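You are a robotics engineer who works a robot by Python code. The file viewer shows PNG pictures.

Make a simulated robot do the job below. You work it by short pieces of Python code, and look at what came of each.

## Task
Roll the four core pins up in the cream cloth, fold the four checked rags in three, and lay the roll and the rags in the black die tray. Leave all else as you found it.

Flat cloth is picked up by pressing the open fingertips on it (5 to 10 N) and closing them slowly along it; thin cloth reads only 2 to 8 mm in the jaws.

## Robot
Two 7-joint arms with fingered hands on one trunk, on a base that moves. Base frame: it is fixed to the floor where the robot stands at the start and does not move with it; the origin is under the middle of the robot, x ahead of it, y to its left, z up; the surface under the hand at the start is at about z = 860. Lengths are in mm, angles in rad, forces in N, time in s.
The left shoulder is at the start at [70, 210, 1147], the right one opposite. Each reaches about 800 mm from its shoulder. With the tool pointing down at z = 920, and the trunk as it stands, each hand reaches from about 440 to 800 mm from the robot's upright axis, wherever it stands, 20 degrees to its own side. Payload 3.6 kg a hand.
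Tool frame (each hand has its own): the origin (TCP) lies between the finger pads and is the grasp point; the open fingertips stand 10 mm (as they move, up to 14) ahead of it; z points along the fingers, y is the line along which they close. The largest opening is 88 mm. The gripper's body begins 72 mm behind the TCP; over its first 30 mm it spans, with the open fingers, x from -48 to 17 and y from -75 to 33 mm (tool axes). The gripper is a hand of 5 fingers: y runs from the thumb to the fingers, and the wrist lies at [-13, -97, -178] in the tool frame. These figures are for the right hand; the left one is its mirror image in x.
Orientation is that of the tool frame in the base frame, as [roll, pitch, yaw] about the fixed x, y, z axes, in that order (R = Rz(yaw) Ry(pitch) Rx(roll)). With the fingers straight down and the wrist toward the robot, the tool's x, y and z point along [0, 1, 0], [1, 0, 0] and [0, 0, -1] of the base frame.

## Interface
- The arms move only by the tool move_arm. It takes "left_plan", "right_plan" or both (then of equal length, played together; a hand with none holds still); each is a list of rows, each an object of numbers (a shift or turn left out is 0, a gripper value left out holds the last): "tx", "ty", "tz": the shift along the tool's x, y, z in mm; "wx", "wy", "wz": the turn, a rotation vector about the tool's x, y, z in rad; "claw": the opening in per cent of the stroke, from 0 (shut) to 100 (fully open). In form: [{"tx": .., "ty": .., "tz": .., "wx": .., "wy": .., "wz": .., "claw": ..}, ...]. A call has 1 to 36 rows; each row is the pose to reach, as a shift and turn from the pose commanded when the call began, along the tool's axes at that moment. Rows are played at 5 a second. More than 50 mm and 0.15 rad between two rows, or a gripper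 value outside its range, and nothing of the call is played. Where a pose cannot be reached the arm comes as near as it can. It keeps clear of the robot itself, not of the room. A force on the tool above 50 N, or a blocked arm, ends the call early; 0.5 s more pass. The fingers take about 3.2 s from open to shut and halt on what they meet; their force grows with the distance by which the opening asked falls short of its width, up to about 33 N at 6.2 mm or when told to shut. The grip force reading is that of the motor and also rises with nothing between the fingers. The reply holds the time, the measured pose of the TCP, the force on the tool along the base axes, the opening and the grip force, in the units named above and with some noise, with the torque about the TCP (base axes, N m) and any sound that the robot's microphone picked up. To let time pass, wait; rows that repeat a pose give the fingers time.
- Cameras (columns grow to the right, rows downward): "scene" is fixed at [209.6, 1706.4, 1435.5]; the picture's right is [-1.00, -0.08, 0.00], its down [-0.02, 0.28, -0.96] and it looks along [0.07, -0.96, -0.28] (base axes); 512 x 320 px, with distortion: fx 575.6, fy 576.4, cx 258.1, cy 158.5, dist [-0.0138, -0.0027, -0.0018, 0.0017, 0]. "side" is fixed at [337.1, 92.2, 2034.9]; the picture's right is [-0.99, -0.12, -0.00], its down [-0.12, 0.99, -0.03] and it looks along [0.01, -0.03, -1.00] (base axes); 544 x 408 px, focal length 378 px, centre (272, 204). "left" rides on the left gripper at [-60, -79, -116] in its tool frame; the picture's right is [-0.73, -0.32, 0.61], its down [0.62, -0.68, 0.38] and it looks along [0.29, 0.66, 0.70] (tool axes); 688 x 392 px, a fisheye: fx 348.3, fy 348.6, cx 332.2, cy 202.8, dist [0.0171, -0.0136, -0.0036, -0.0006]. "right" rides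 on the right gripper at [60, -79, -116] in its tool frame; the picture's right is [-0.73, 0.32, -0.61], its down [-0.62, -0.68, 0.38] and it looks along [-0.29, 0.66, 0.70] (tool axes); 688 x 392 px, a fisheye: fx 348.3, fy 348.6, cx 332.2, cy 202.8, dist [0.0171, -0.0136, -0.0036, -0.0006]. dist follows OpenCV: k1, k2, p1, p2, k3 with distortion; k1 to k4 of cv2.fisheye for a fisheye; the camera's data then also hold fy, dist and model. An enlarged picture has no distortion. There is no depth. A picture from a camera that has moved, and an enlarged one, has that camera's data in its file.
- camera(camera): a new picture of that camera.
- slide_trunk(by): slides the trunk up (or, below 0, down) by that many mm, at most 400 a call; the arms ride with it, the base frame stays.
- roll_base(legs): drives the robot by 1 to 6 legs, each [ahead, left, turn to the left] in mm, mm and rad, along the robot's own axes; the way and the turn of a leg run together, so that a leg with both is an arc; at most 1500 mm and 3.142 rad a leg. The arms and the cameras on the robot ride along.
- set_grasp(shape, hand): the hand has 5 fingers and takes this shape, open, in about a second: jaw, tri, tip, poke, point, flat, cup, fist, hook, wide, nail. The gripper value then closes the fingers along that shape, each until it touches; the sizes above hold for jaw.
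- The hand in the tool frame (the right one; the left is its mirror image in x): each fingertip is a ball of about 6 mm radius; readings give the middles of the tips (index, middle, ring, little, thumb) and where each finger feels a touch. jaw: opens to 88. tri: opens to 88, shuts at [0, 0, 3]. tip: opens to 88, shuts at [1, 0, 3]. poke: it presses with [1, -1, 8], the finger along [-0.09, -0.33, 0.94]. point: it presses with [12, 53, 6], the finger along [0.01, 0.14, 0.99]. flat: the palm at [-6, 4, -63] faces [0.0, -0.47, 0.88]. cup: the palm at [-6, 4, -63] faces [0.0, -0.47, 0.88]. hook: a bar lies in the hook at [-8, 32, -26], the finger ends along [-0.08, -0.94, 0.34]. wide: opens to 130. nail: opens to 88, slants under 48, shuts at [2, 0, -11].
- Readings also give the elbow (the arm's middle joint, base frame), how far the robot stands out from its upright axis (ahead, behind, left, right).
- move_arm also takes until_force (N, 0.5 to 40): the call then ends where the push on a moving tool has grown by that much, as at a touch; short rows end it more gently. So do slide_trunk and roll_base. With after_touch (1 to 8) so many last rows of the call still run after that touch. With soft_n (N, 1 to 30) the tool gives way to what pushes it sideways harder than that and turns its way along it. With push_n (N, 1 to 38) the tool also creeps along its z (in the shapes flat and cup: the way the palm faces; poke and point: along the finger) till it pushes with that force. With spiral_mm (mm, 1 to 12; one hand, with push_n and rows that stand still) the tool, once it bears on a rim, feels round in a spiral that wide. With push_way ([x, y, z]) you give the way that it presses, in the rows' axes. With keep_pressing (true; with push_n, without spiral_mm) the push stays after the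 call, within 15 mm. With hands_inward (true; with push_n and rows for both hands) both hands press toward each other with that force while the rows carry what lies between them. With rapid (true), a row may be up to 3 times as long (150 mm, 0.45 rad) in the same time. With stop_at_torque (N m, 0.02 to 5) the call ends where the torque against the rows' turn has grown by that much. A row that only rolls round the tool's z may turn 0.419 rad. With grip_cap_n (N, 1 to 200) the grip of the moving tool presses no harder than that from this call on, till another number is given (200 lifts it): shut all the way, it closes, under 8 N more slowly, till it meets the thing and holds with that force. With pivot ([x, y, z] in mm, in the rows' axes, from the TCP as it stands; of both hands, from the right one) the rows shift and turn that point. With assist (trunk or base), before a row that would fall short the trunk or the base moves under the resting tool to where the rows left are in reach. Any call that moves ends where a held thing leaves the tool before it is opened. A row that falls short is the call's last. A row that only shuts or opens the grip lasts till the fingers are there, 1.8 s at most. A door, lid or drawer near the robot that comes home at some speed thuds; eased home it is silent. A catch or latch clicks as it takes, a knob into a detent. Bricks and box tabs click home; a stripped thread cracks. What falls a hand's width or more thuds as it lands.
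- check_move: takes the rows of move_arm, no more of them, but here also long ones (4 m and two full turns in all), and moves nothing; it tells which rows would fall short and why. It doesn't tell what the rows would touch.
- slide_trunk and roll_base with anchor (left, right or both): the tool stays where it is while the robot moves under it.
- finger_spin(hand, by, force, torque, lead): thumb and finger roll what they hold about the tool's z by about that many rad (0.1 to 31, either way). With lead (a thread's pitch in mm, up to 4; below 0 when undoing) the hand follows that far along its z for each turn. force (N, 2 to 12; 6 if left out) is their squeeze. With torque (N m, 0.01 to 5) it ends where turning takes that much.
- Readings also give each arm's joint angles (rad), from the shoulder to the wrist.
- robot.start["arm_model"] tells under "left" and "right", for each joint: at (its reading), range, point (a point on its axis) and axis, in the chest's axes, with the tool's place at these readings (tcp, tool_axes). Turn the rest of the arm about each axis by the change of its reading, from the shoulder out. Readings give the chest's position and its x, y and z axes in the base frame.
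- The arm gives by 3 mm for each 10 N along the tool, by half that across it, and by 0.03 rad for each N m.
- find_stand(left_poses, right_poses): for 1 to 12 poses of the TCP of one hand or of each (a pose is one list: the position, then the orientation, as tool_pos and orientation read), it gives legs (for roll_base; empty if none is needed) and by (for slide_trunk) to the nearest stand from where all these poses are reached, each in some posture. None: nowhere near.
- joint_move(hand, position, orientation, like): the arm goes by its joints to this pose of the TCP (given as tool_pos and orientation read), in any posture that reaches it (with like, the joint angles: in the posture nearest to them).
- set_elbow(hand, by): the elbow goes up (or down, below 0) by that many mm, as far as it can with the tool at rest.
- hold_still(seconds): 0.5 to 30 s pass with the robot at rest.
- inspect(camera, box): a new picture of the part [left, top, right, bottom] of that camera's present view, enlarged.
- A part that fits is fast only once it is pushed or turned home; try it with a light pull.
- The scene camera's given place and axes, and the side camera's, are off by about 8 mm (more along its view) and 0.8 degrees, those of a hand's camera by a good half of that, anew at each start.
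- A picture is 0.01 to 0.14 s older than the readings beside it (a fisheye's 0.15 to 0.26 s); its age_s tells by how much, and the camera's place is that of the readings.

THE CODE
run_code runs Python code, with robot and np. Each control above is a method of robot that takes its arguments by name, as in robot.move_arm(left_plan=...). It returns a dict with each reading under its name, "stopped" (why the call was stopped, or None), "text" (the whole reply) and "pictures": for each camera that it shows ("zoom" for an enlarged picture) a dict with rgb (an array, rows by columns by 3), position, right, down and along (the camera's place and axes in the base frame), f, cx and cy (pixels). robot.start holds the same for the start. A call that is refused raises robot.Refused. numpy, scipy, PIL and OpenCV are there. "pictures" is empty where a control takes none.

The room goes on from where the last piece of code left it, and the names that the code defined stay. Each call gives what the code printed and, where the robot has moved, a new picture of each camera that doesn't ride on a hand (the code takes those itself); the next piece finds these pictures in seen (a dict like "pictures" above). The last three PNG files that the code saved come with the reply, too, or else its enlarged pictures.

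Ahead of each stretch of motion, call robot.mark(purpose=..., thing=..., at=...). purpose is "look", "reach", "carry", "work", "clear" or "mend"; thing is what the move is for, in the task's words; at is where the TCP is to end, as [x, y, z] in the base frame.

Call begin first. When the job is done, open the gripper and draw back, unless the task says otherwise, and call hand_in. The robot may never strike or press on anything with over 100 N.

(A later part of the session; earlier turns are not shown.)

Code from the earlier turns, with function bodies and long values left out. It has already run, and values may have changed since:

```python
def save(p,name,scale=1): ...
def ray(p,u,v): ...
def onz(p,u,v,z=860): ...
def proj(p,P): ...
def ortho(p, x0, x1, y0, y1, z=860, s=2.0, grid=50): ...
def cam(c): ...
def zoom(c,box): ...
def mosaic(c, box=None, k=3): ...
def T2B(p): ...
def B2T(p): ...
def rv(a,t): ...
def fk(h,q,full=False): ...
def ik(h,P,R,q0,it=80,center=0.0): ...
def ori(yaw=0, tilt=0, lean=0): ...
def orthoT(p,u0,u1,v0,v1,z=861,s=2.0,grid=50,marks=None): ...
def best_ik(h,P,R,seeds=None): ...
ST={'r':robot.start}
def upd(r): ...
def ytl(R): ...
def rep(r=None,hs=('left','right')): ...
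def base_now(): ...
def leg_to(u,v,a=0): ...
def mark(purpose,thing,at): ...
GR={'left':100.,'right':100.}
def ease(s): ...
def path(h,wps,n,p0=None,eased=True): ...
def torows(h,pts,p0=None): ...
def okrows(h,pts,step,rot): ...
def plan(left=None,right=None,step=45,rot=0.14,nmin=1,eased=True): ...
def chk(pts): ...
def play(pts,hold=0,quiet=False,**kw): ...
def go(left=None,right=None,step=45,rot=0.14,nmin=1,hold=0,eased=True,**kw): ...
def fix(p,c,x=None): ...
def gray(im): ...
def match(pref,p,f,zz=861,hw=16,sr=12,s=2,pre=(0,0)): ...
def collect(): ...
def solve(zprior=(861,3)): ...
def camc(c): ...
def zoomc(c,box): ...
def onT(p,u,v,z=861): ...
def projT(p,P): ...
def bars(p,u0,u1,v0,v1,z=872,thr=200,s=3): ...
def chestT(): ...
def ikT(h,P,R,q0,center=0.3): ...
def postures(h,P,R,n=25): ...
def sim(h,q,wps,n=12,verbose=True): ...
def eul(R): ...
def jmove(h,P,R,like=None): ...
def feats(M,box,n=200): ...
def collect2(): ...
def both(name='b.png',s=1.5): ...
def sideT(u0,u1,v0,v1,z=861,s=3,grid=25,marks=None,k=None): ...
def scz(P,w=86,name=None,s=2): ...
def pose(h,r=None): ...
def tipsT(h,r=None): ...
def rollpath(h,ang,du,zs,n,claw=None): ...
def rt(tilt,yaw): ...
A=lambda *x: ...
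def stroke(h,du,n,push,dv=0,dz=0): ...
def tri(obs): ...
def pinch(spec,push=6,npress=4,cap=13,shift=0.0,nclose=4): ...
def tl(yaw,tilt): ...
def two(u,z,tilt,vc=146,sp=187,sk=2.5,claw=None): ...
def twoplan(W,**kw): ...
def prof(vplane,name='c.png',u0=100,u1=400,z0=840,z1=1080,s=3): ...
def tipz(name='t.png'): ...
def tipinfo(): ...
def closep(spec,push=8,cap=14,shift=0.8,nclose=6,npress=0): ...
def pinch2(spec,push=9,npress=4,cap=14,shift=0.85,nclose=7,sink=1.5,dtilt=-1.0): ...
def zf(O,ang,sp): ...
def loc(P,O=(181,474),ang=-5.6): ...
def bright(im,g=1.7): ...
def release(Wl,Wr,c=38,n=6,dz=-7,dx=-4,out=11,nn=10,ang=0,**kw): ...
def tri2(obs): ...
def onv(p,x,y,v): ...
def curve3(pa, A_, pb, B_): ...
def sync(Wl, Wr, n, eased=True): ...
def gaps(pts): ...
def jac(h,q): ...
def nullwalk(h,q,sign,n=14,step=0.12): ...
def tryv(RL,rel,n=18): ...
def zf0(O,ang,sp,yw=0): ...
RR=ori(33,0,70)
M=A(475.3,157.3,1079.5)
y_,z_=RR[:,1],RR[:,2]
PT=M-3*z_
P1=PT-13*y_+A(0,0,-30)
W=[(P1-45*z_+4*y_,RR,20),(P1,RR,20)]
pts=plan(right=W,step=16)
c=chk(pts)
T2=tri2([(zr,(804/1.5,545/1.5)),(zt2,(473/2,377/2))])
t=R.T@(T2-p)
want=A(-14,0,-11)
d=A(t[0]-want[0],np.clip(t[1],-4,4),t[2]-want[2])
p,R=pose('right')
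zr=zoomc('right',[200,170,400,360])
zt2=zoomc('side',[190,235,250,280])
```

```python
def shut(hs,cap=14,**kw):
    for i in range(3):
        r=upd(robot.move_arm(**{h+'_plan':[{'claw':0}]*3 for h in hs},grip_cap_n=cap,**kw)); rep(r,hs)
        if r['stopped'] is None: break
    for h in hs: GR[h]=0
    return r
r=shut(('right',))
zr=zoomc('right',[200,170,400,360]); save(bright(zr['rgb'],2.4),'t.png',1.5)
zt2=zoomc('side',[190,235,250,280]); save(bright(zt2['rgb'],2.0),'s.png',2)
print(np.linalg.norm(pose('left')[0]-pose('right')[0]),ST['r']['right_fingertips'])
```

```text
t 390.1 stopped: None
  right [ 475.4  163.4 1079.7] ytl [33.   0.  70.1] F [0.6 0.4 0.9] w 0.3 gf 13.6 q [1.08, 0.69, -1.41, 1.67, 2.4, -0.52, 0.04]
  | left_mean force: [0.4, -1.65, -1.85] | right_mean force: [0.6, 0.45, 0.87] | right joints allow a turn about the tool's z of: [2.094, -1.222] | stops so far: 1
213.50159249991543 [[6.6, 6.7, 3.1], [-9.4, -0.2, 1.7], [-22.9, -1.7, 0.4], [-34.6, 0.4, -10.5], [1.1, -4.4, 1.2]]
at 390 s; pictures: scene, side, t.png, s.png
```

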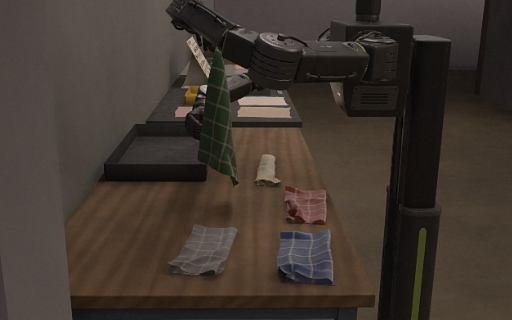

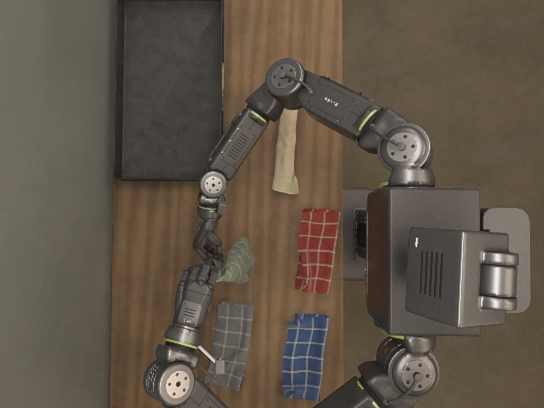

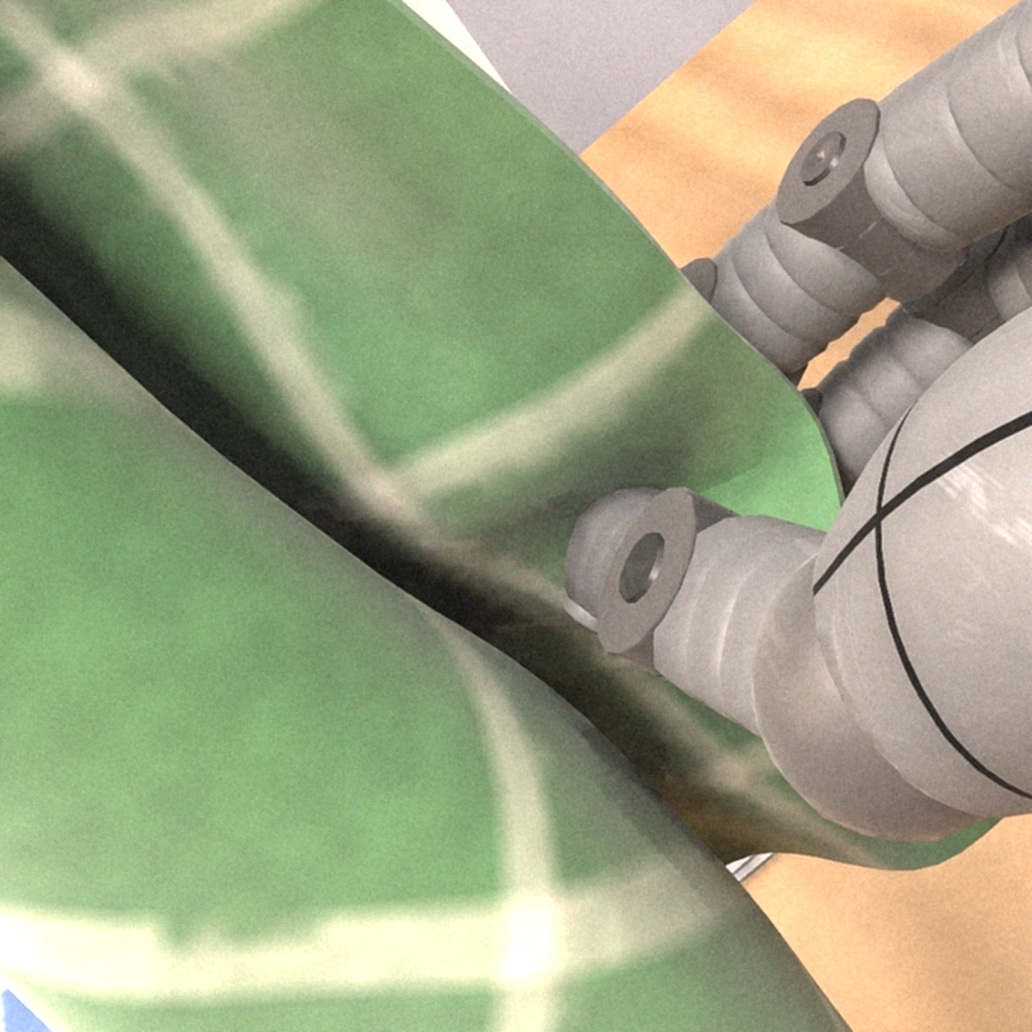

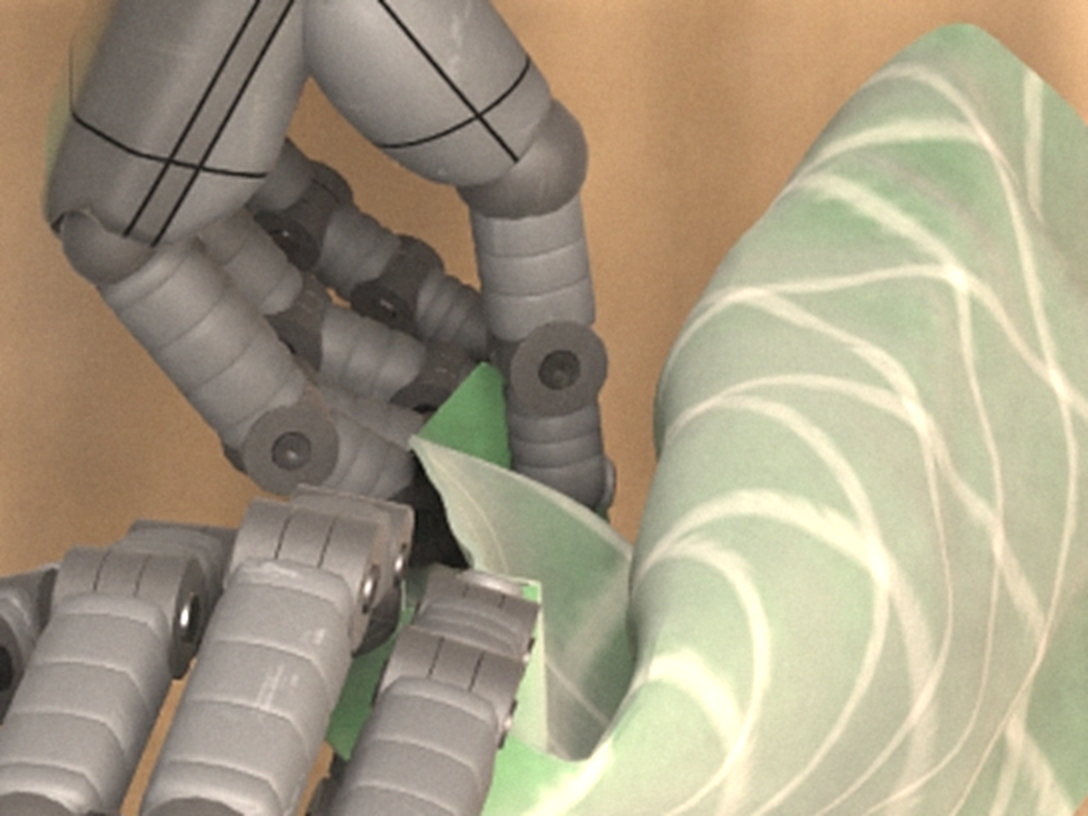

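```python
Lw=[A(459,180,1285),A(458,215,1262),A(456,245,1238),A(455,258,1222)]
rel=[A(55,-58,-195),A(48,-148,-141),A(20,-200,-62),A(0,-212,0)]
RL=[ori(-104,-28),ori(-101,-24),ori(-97,-17),ori(-94,-12)]
RRs=[ori(32,0,55),ori(24,-5,34),ori(14,-12,16),ori(8,-17,3)]
pts=sync(list(zip(Lw,RL)),[(l+d,R) for l,d,R in zip(Lw,rel,RRs)],17)
print(gaps(pts),[okrows(h,pts[h],45,0.14) for h in pts]); c=chk(pts)
if 'every row' in c['text']:
    mark('work','green checked rag: open it out between both hands',Lw[-1]+rel[-1])
    r=play(pts,hold=2)
    a,b=both()
    zs=zoomc('scene',[90,50,380,231]); save(bright(zs['rgb'],2.4),'c.png',2)
```

```text
[212. 212. 212. 211. 209. 209. 209. 210. 210. 210. 211. 211. 210. 210. 210. 211. 212.] [True, True]
check: every row is in reach
left fingertips at the last pose, as now bent (base frame): [[417.0, 301.0, 1221.0], [431.0, 302.0, 1222.0], [444.0, 307.0, 1223.0], [457.0, 308.0, 1233.0], [421.0, 310.0, 1223.0]]
right fingertips at the last pose, as now bent (base frame): [[452.0, 106.0, 1221.0], [449.0, 90.0, 1219.0], [451.0, 76.0, 1220.0], [453.0, 63.0, 1230.0], [443.0, 98.0, 1220.0]]
t 394.0 stopped: None
  left [ 454.6  258.1 1222.3] ytl [-94.1 -12.    0.2] F [-0.4 -3.6 -0.5] w 5.8 gf 13.8 q [1.63, 1.01, -1.38, 1.84, 2.28, -1.19, -0.84]
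  right [ 454.2   46.7 1222.3] ytl [  7.9 -17.    3.1] F [0.2 1.8 0.6] w 0.1 gf 14.1 q [2.15, 0.79, -1.87, 2.43, 0.97, -1.26, 1.67]
  | left_mean force: [0.11, -3.27, -0.41] | right_mean force: [-0.29, 1.58, 0.04] | left joints allow a turn about the tool's z of: [0.524, -3.316] | right joints allow a turn about the tool's z of: [2.269, -3.142] | stops so far: 1
at 396 s; pictures: scene, side, b.png, c.png
```

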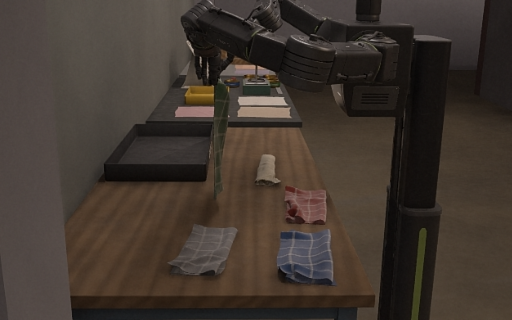

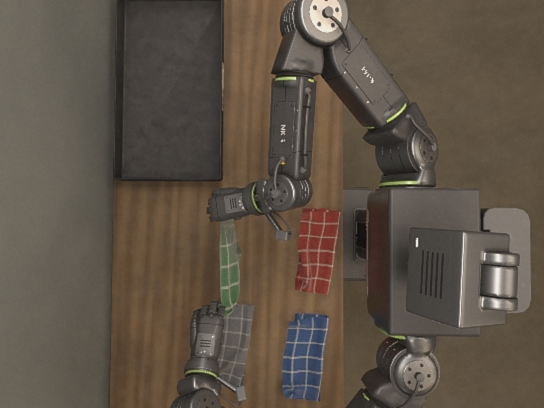

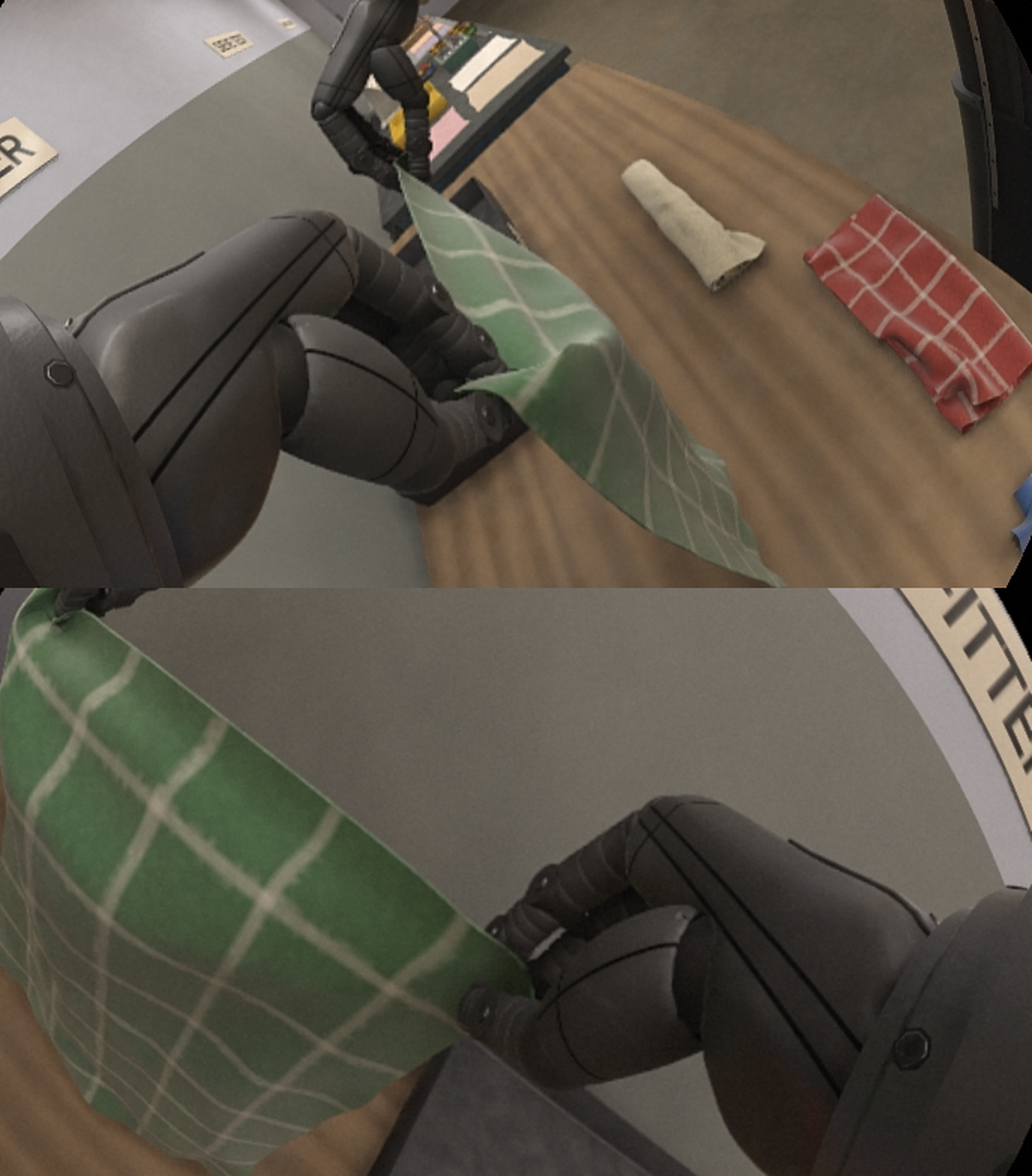

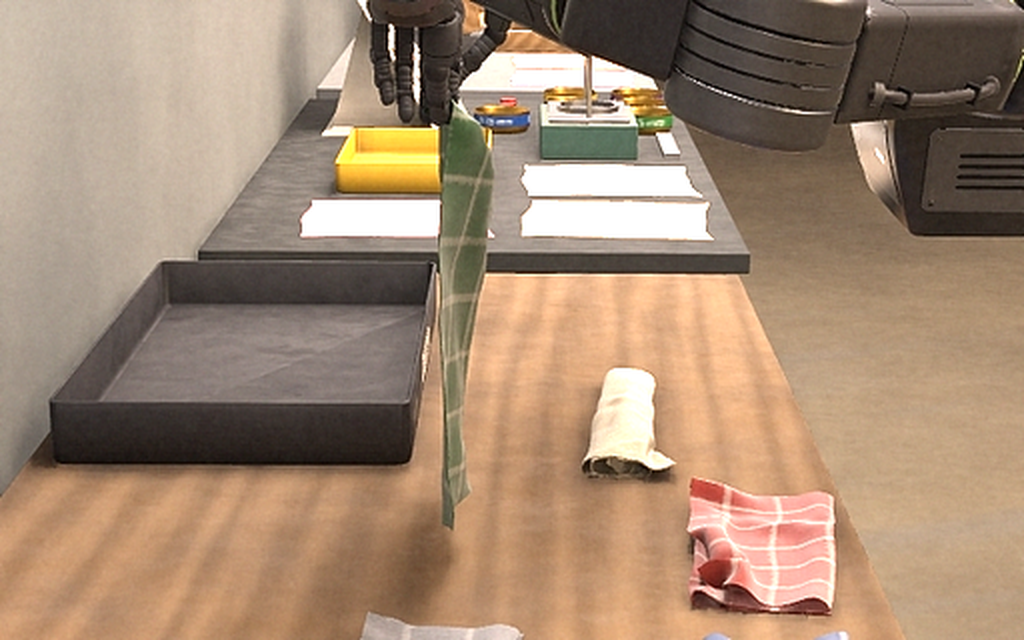

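```python
zs=zoomc('scene',[180,150,266,204]); save(bright(zs['rgb'],2.4),'c.png',2)
zt=zoomc('side',[195,205,315,325]); save(bright(zt['rgb'],1.7),'s.png',2)
zr=zoomc('right',[0,230,200,392]); zl=zoomc('left',[420,250,600,392]); save(bright(np.hstack([zl['rgb'],zr['rgb']]),1.8),'t.png',1.2)
print(np.round(projT(zt,[[450,280,895],[450,25,895]])*2))
```

```text
[[409. 600.]
 [413.  23.]]
at 397 s; pictures: c.png, s.png, t.png
```

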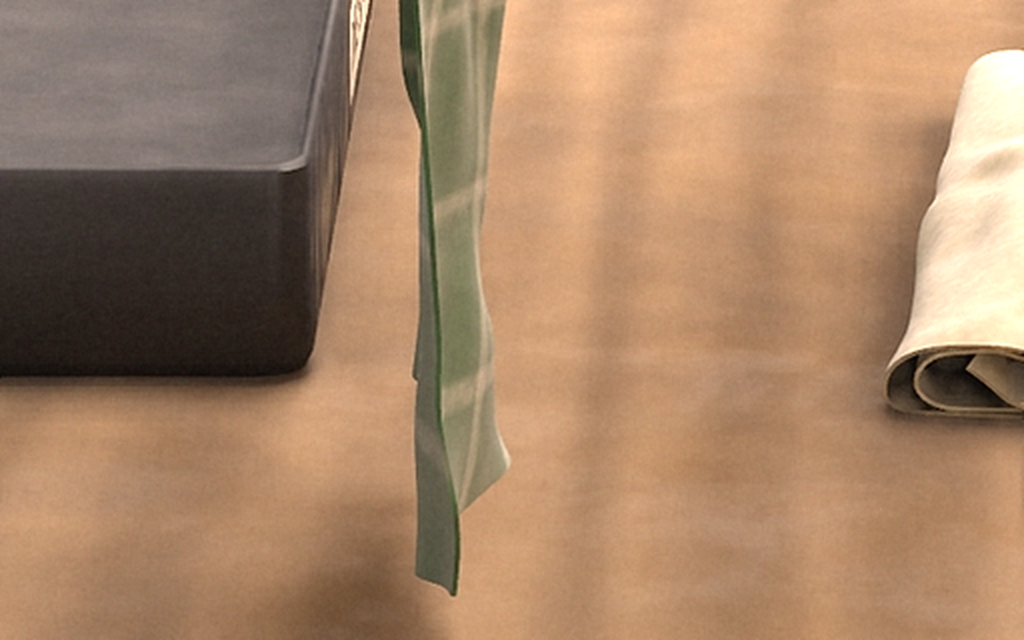

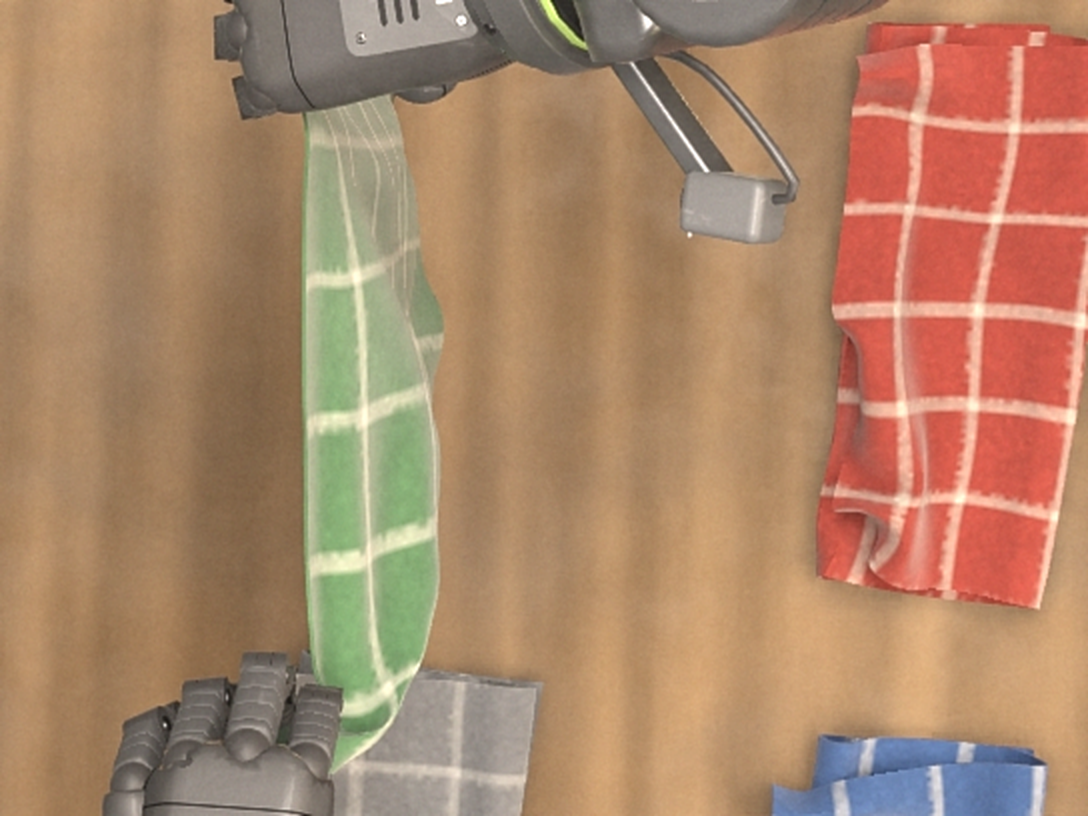

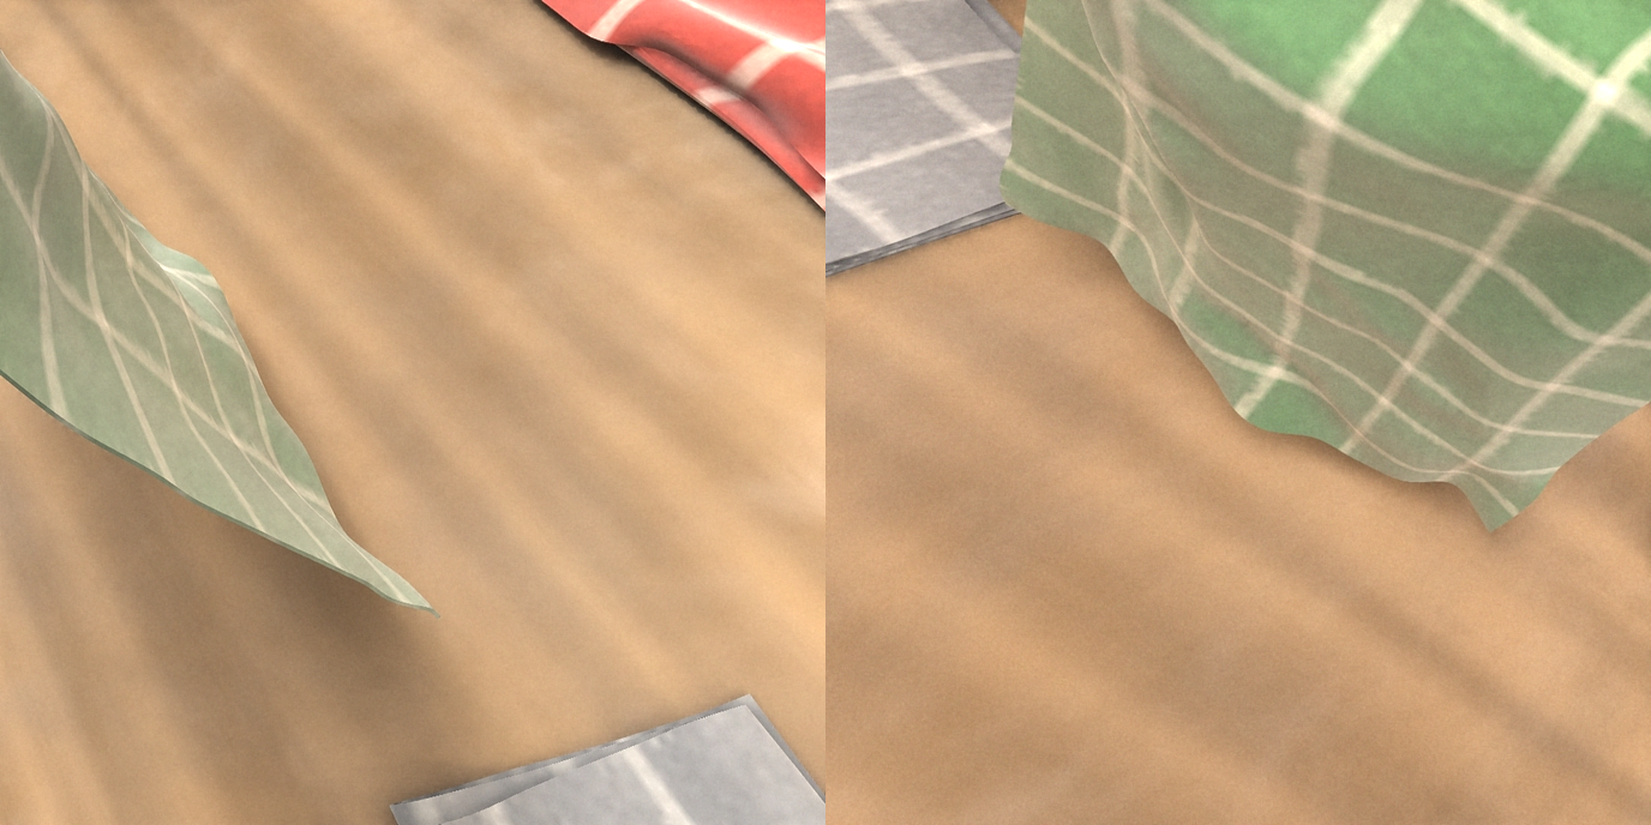

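```python
rep()
im=sideT(100,850,-700,680,z=861,s=1.0,grid=50)
save(im,'o.png')
zs=scz([450,150,1050],240); save(zs,'s.png',2)
zl,zr=both()
```

```text
t 394.0 stopped: None
  left [ 454.6  258.1 1222.3] ytl [-94.1 -12.    0.2] F [-0.4 -3.6 -0.5] w 5.8 gf 13.8 q [1.63, 1.01, -1.38, 1.84, 2.28, -1.19, -0.84]
  right [ 454.2   46.7 1222.3] ytl [  7.9 -17.    3.1] F [0.2 1.8 0.6] w 0.1 gf 14.1 q [2.15, 0.79, -1.87, 2.43, 0.97, -1.26, 1.67]
  | left_mean force: [0.11, -3.27, -0.41] | right_mean force: [-0.29, 1.58, 0.04] | left joints allow a turn about the tool's z of: [0.524, -3.316] | right joints allow a turn about the tool's z of: [2.269, -3.142] | stops so far: 1
at 397 s; pictures: o.png, s.png, b.png
```

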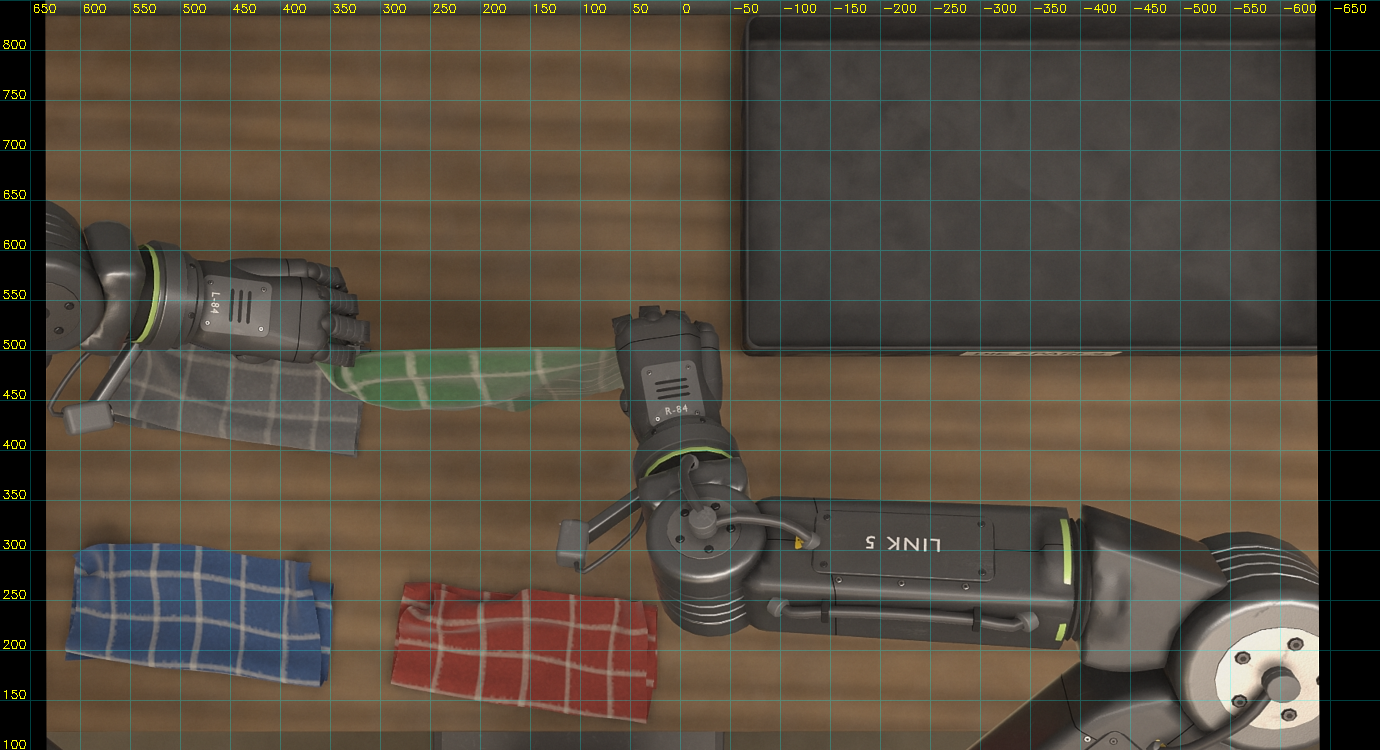

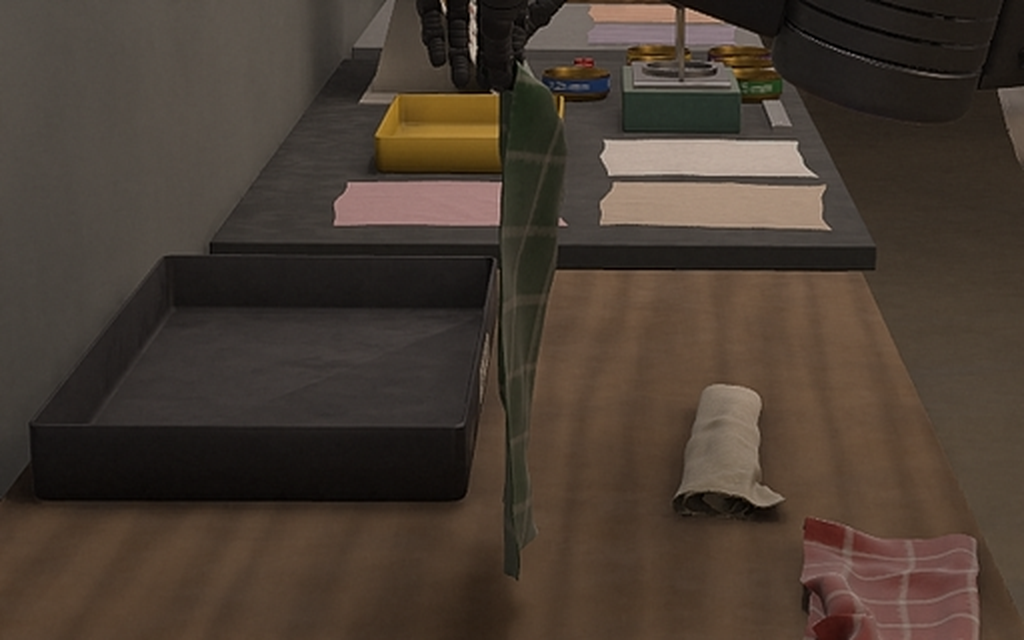

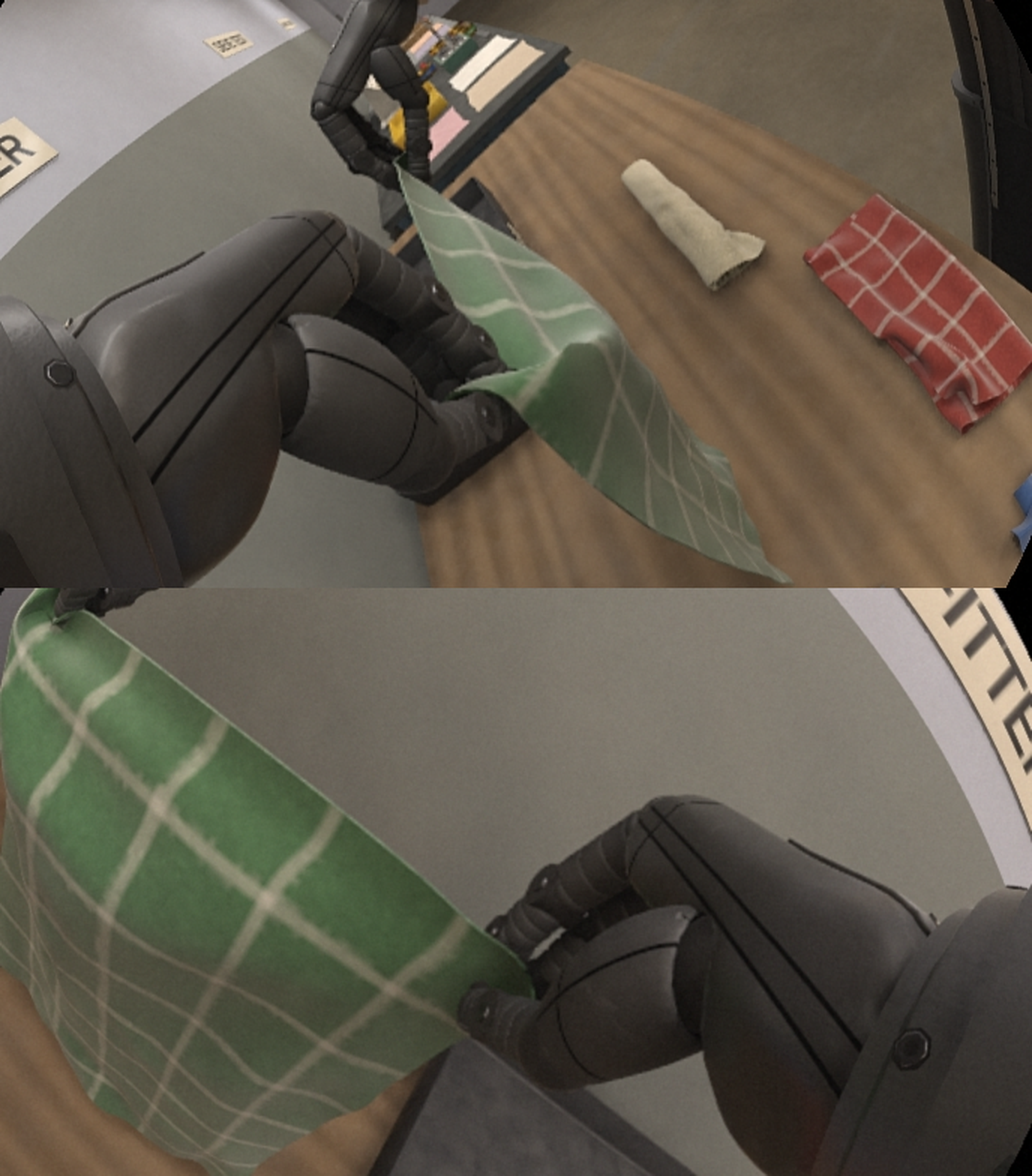

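```python
zs=scz([450,150,900],86); 
z1=zoomc('left',[420,260,620,392]); z2=zoomc('right',[20,270,220,392])
print(zs['rgb'].shape,z1['rgb'].shape,z2['rgb'].shape)
save(bright(zs['rgb'],1.6),'s.png',2)
save(np.vstack([z1['rgb'],z2['rgb']]) if z1['rgb'].shape[1]==z2['rgb'].shape[1] else z1['rgb'],'t.png',1.5)
p=prof(150,u0=330,u1=600,z0=840,z1=1260,s=2.5)
```

```text
(320, 512, 3) (688, 688, 3) (688, 688, 3)
at 397 s; pictures: s.png, c.png
```

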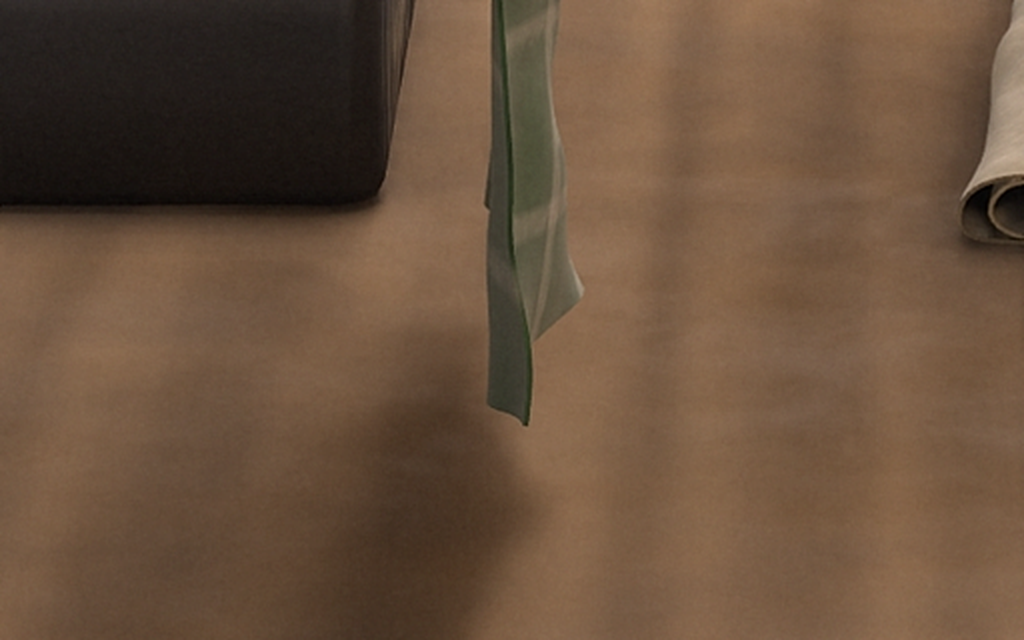

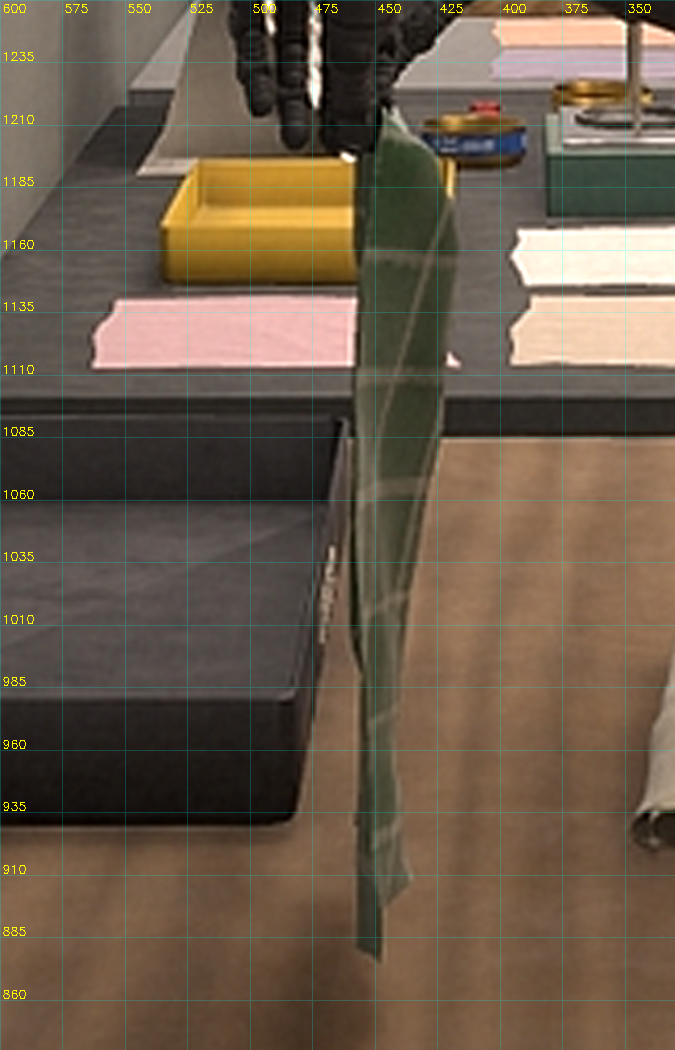

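View t.png

```text
The path t.png is not an absolute path, it should start with `/`. Maybe you meant /t.png?
```

```python
save(np.hstack([z1['rgb'],z2['rgb']]),'t2.png',1.0)
```

```text
at 397 s; pictures: t2.png
```

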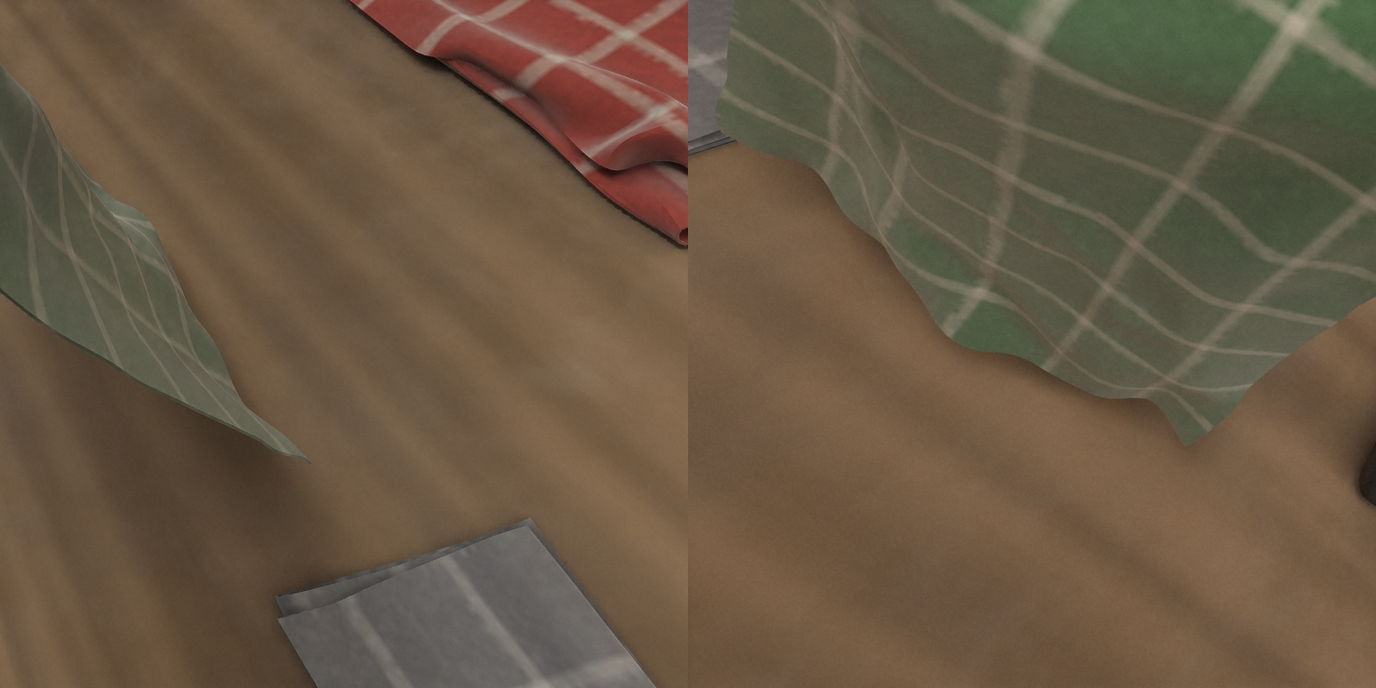

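```python
PL=tri2([(zs,(527/2,426/2)),(z1,(310,462))])
PL2=tri2([(zs,(527/2,426/2)),(z1,(310,462)),(z2,(718-688,128))])
PR=tri2([(zs,(488/2,209/2)),(z2,(1187-688,447))])
PM=tri2([(zs,(583/2,293/2)),(z2,(950-688,340)),(z1,(148,218))])
```

```text
[443.3 290.5 926.1] [[-1.0, -0.1], [0.9, -0.6]]
[443.1 289.5 925.1] [[-0.4, 1.4], [-0.0, -3.2], [0.8, -2.3]]
[458.2  39.5 891.1] [[5.9, 1.7], [5.1, -6.0]]
[434.  159.2 910.1] [[0.6, 1.8], [1.6, -3.3], [-0.1, -2.4]]
at 397 s; pictures: none, as the robot has not moved
```

```python
za=zoomc('right',[0,0,392,392]); zb=zoomc('left',[230,60,560,390])
save(bright(za['rgb'],1.4),'a.png',1.6); save(bright(zb['rgb'],1.4),'b.png',1.6)
zt=zoomc('side',[215,150,345,248]); save(bright(zt['rgb'],1.3),'c.png',2)
print(np.round(tipsT('right')),np.round(tipsT('left')))
```

```text
[[ 460.   54. 1222.]
 [ 455.   38. 1220.]
 [ 456.   24. 1220.]
 [ 457.   12. 1231.]
 [ 451.   48. 1220.]] [[ 449.  250. 1221.]
 [ 464.  250. 1221.]
 [ 477.  253. 1223.]
 [ 491.  253. 1233.]
 [ 455.  258. 1224.]]
at 397 s; pictures: a.png, b.png, c.png
```

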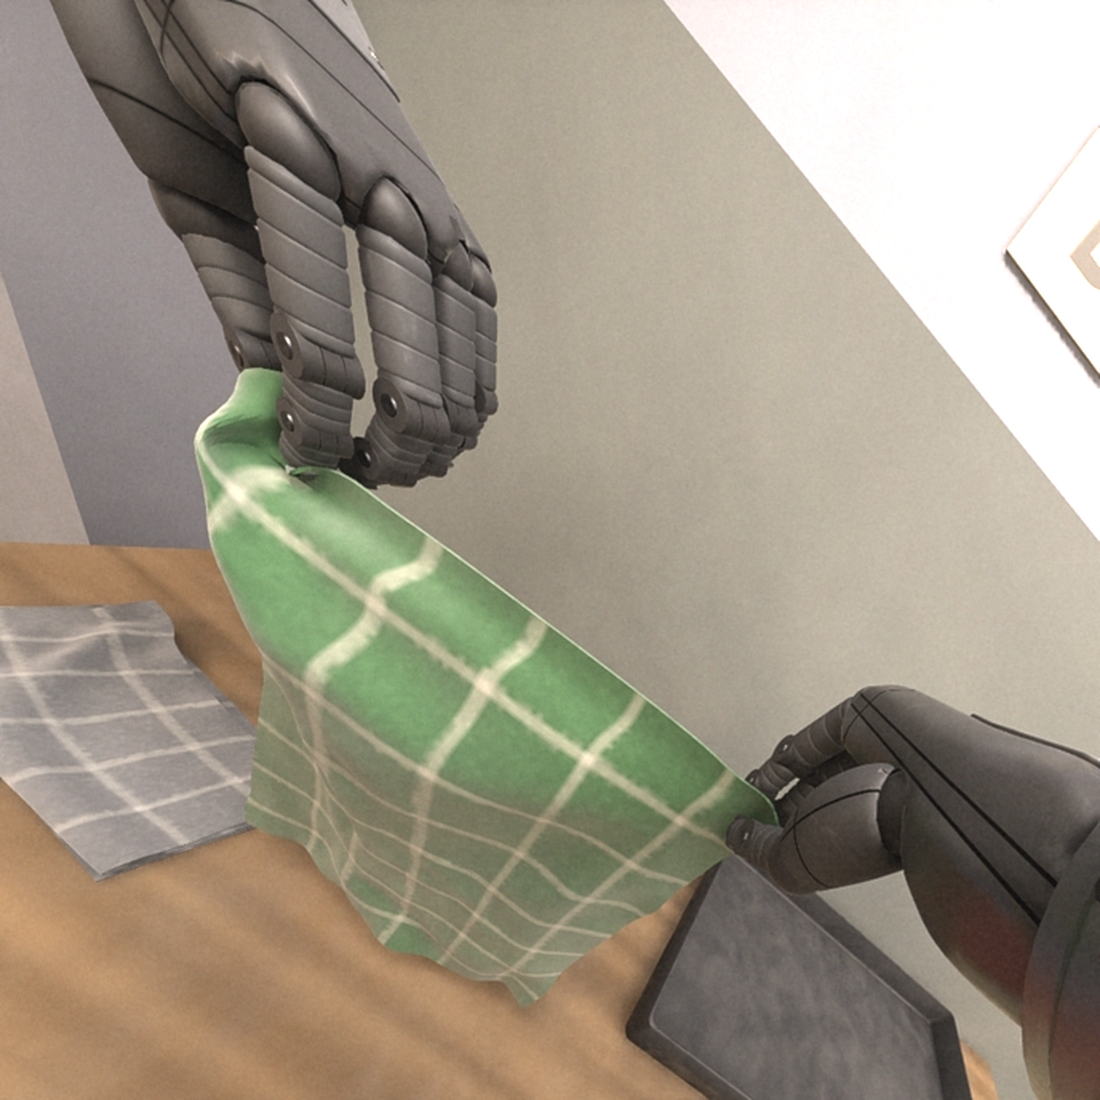

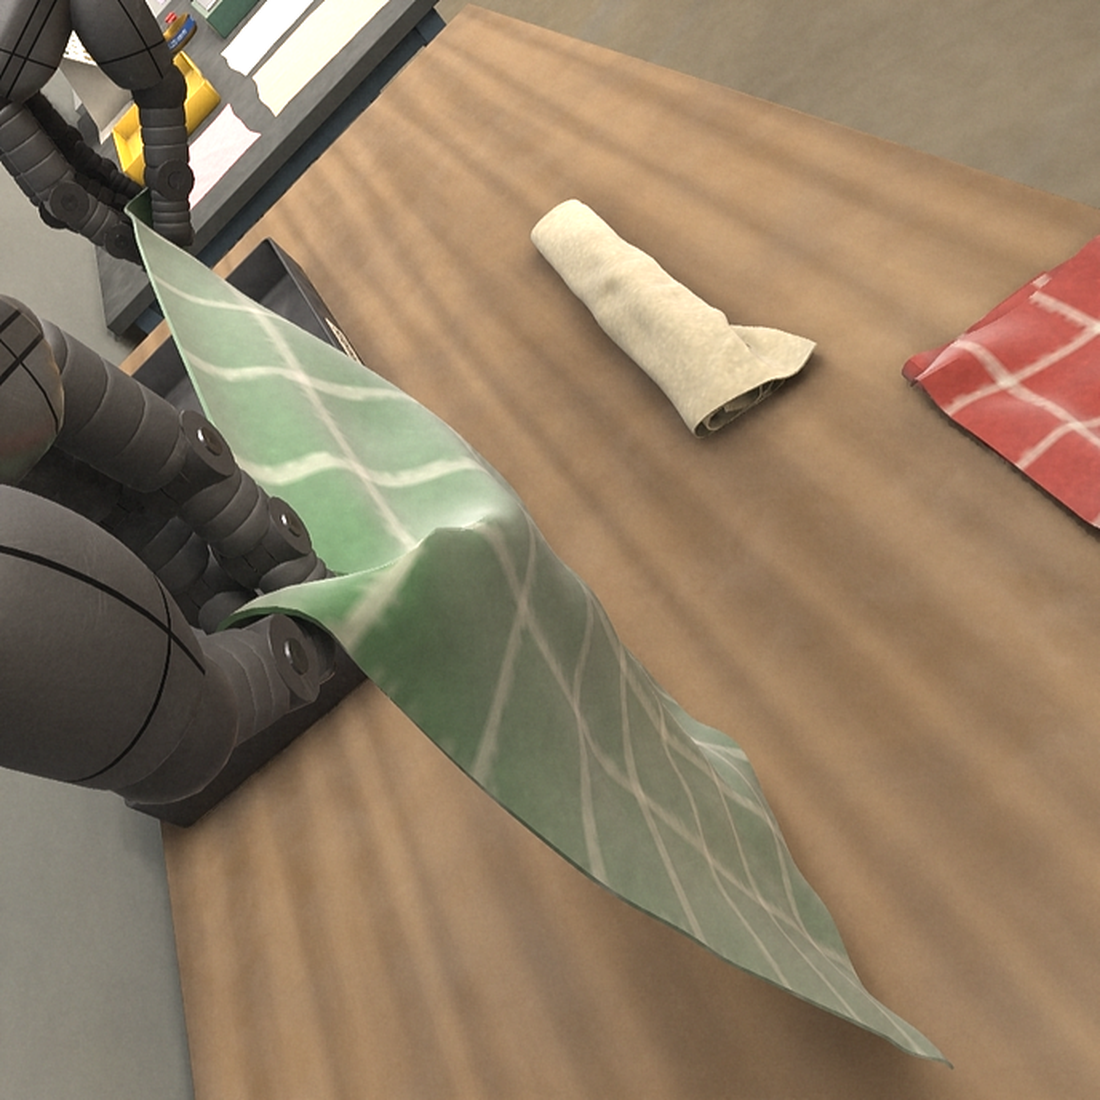

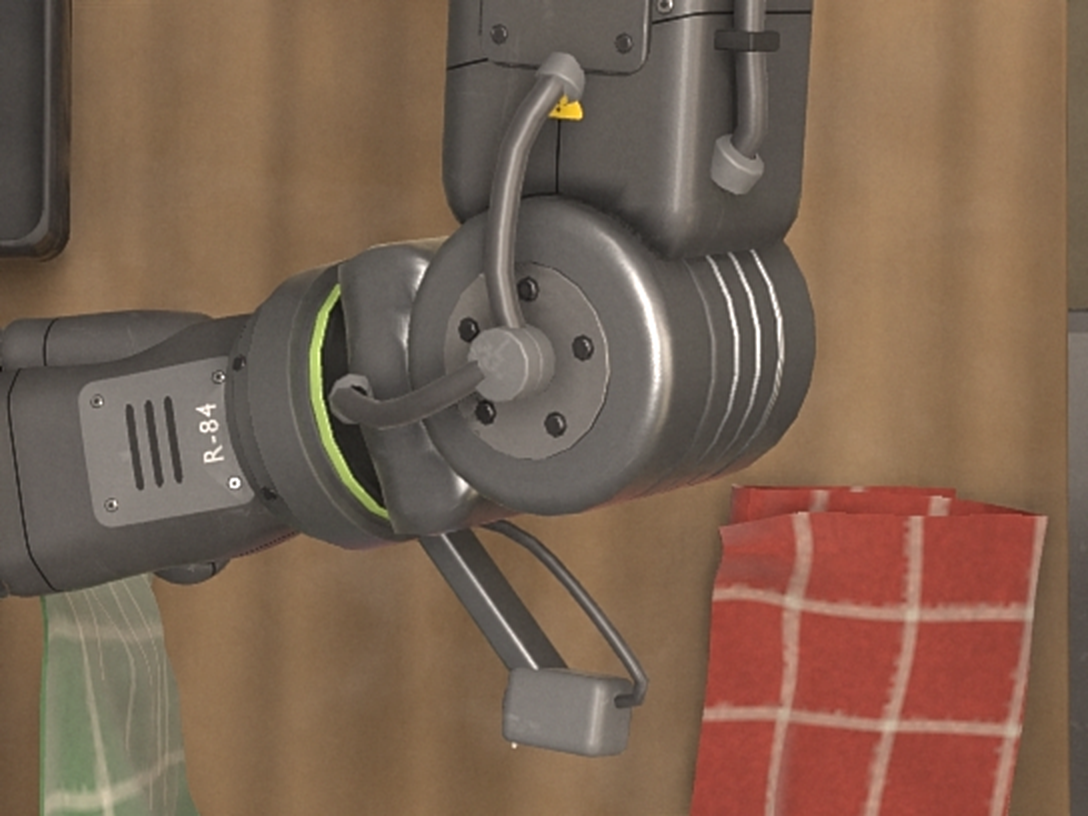

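```python
p0=fix(robot.start['pictures']['side'],'side')
save(orthoT(p0,100,850,-100,680,861,1.6,50),'o.png')
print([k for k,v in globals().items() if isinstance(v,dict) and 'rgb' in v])
```

```text
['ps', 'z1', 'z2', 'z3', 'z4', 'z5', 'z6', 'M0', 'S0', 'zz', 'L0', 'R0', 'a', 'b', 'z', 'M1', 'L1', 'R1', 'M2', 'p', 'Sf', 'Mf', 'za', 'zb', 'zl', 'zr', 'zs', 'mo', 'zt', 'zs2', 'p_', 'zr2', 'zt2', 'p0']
at 397 s; pictures: o.png
```

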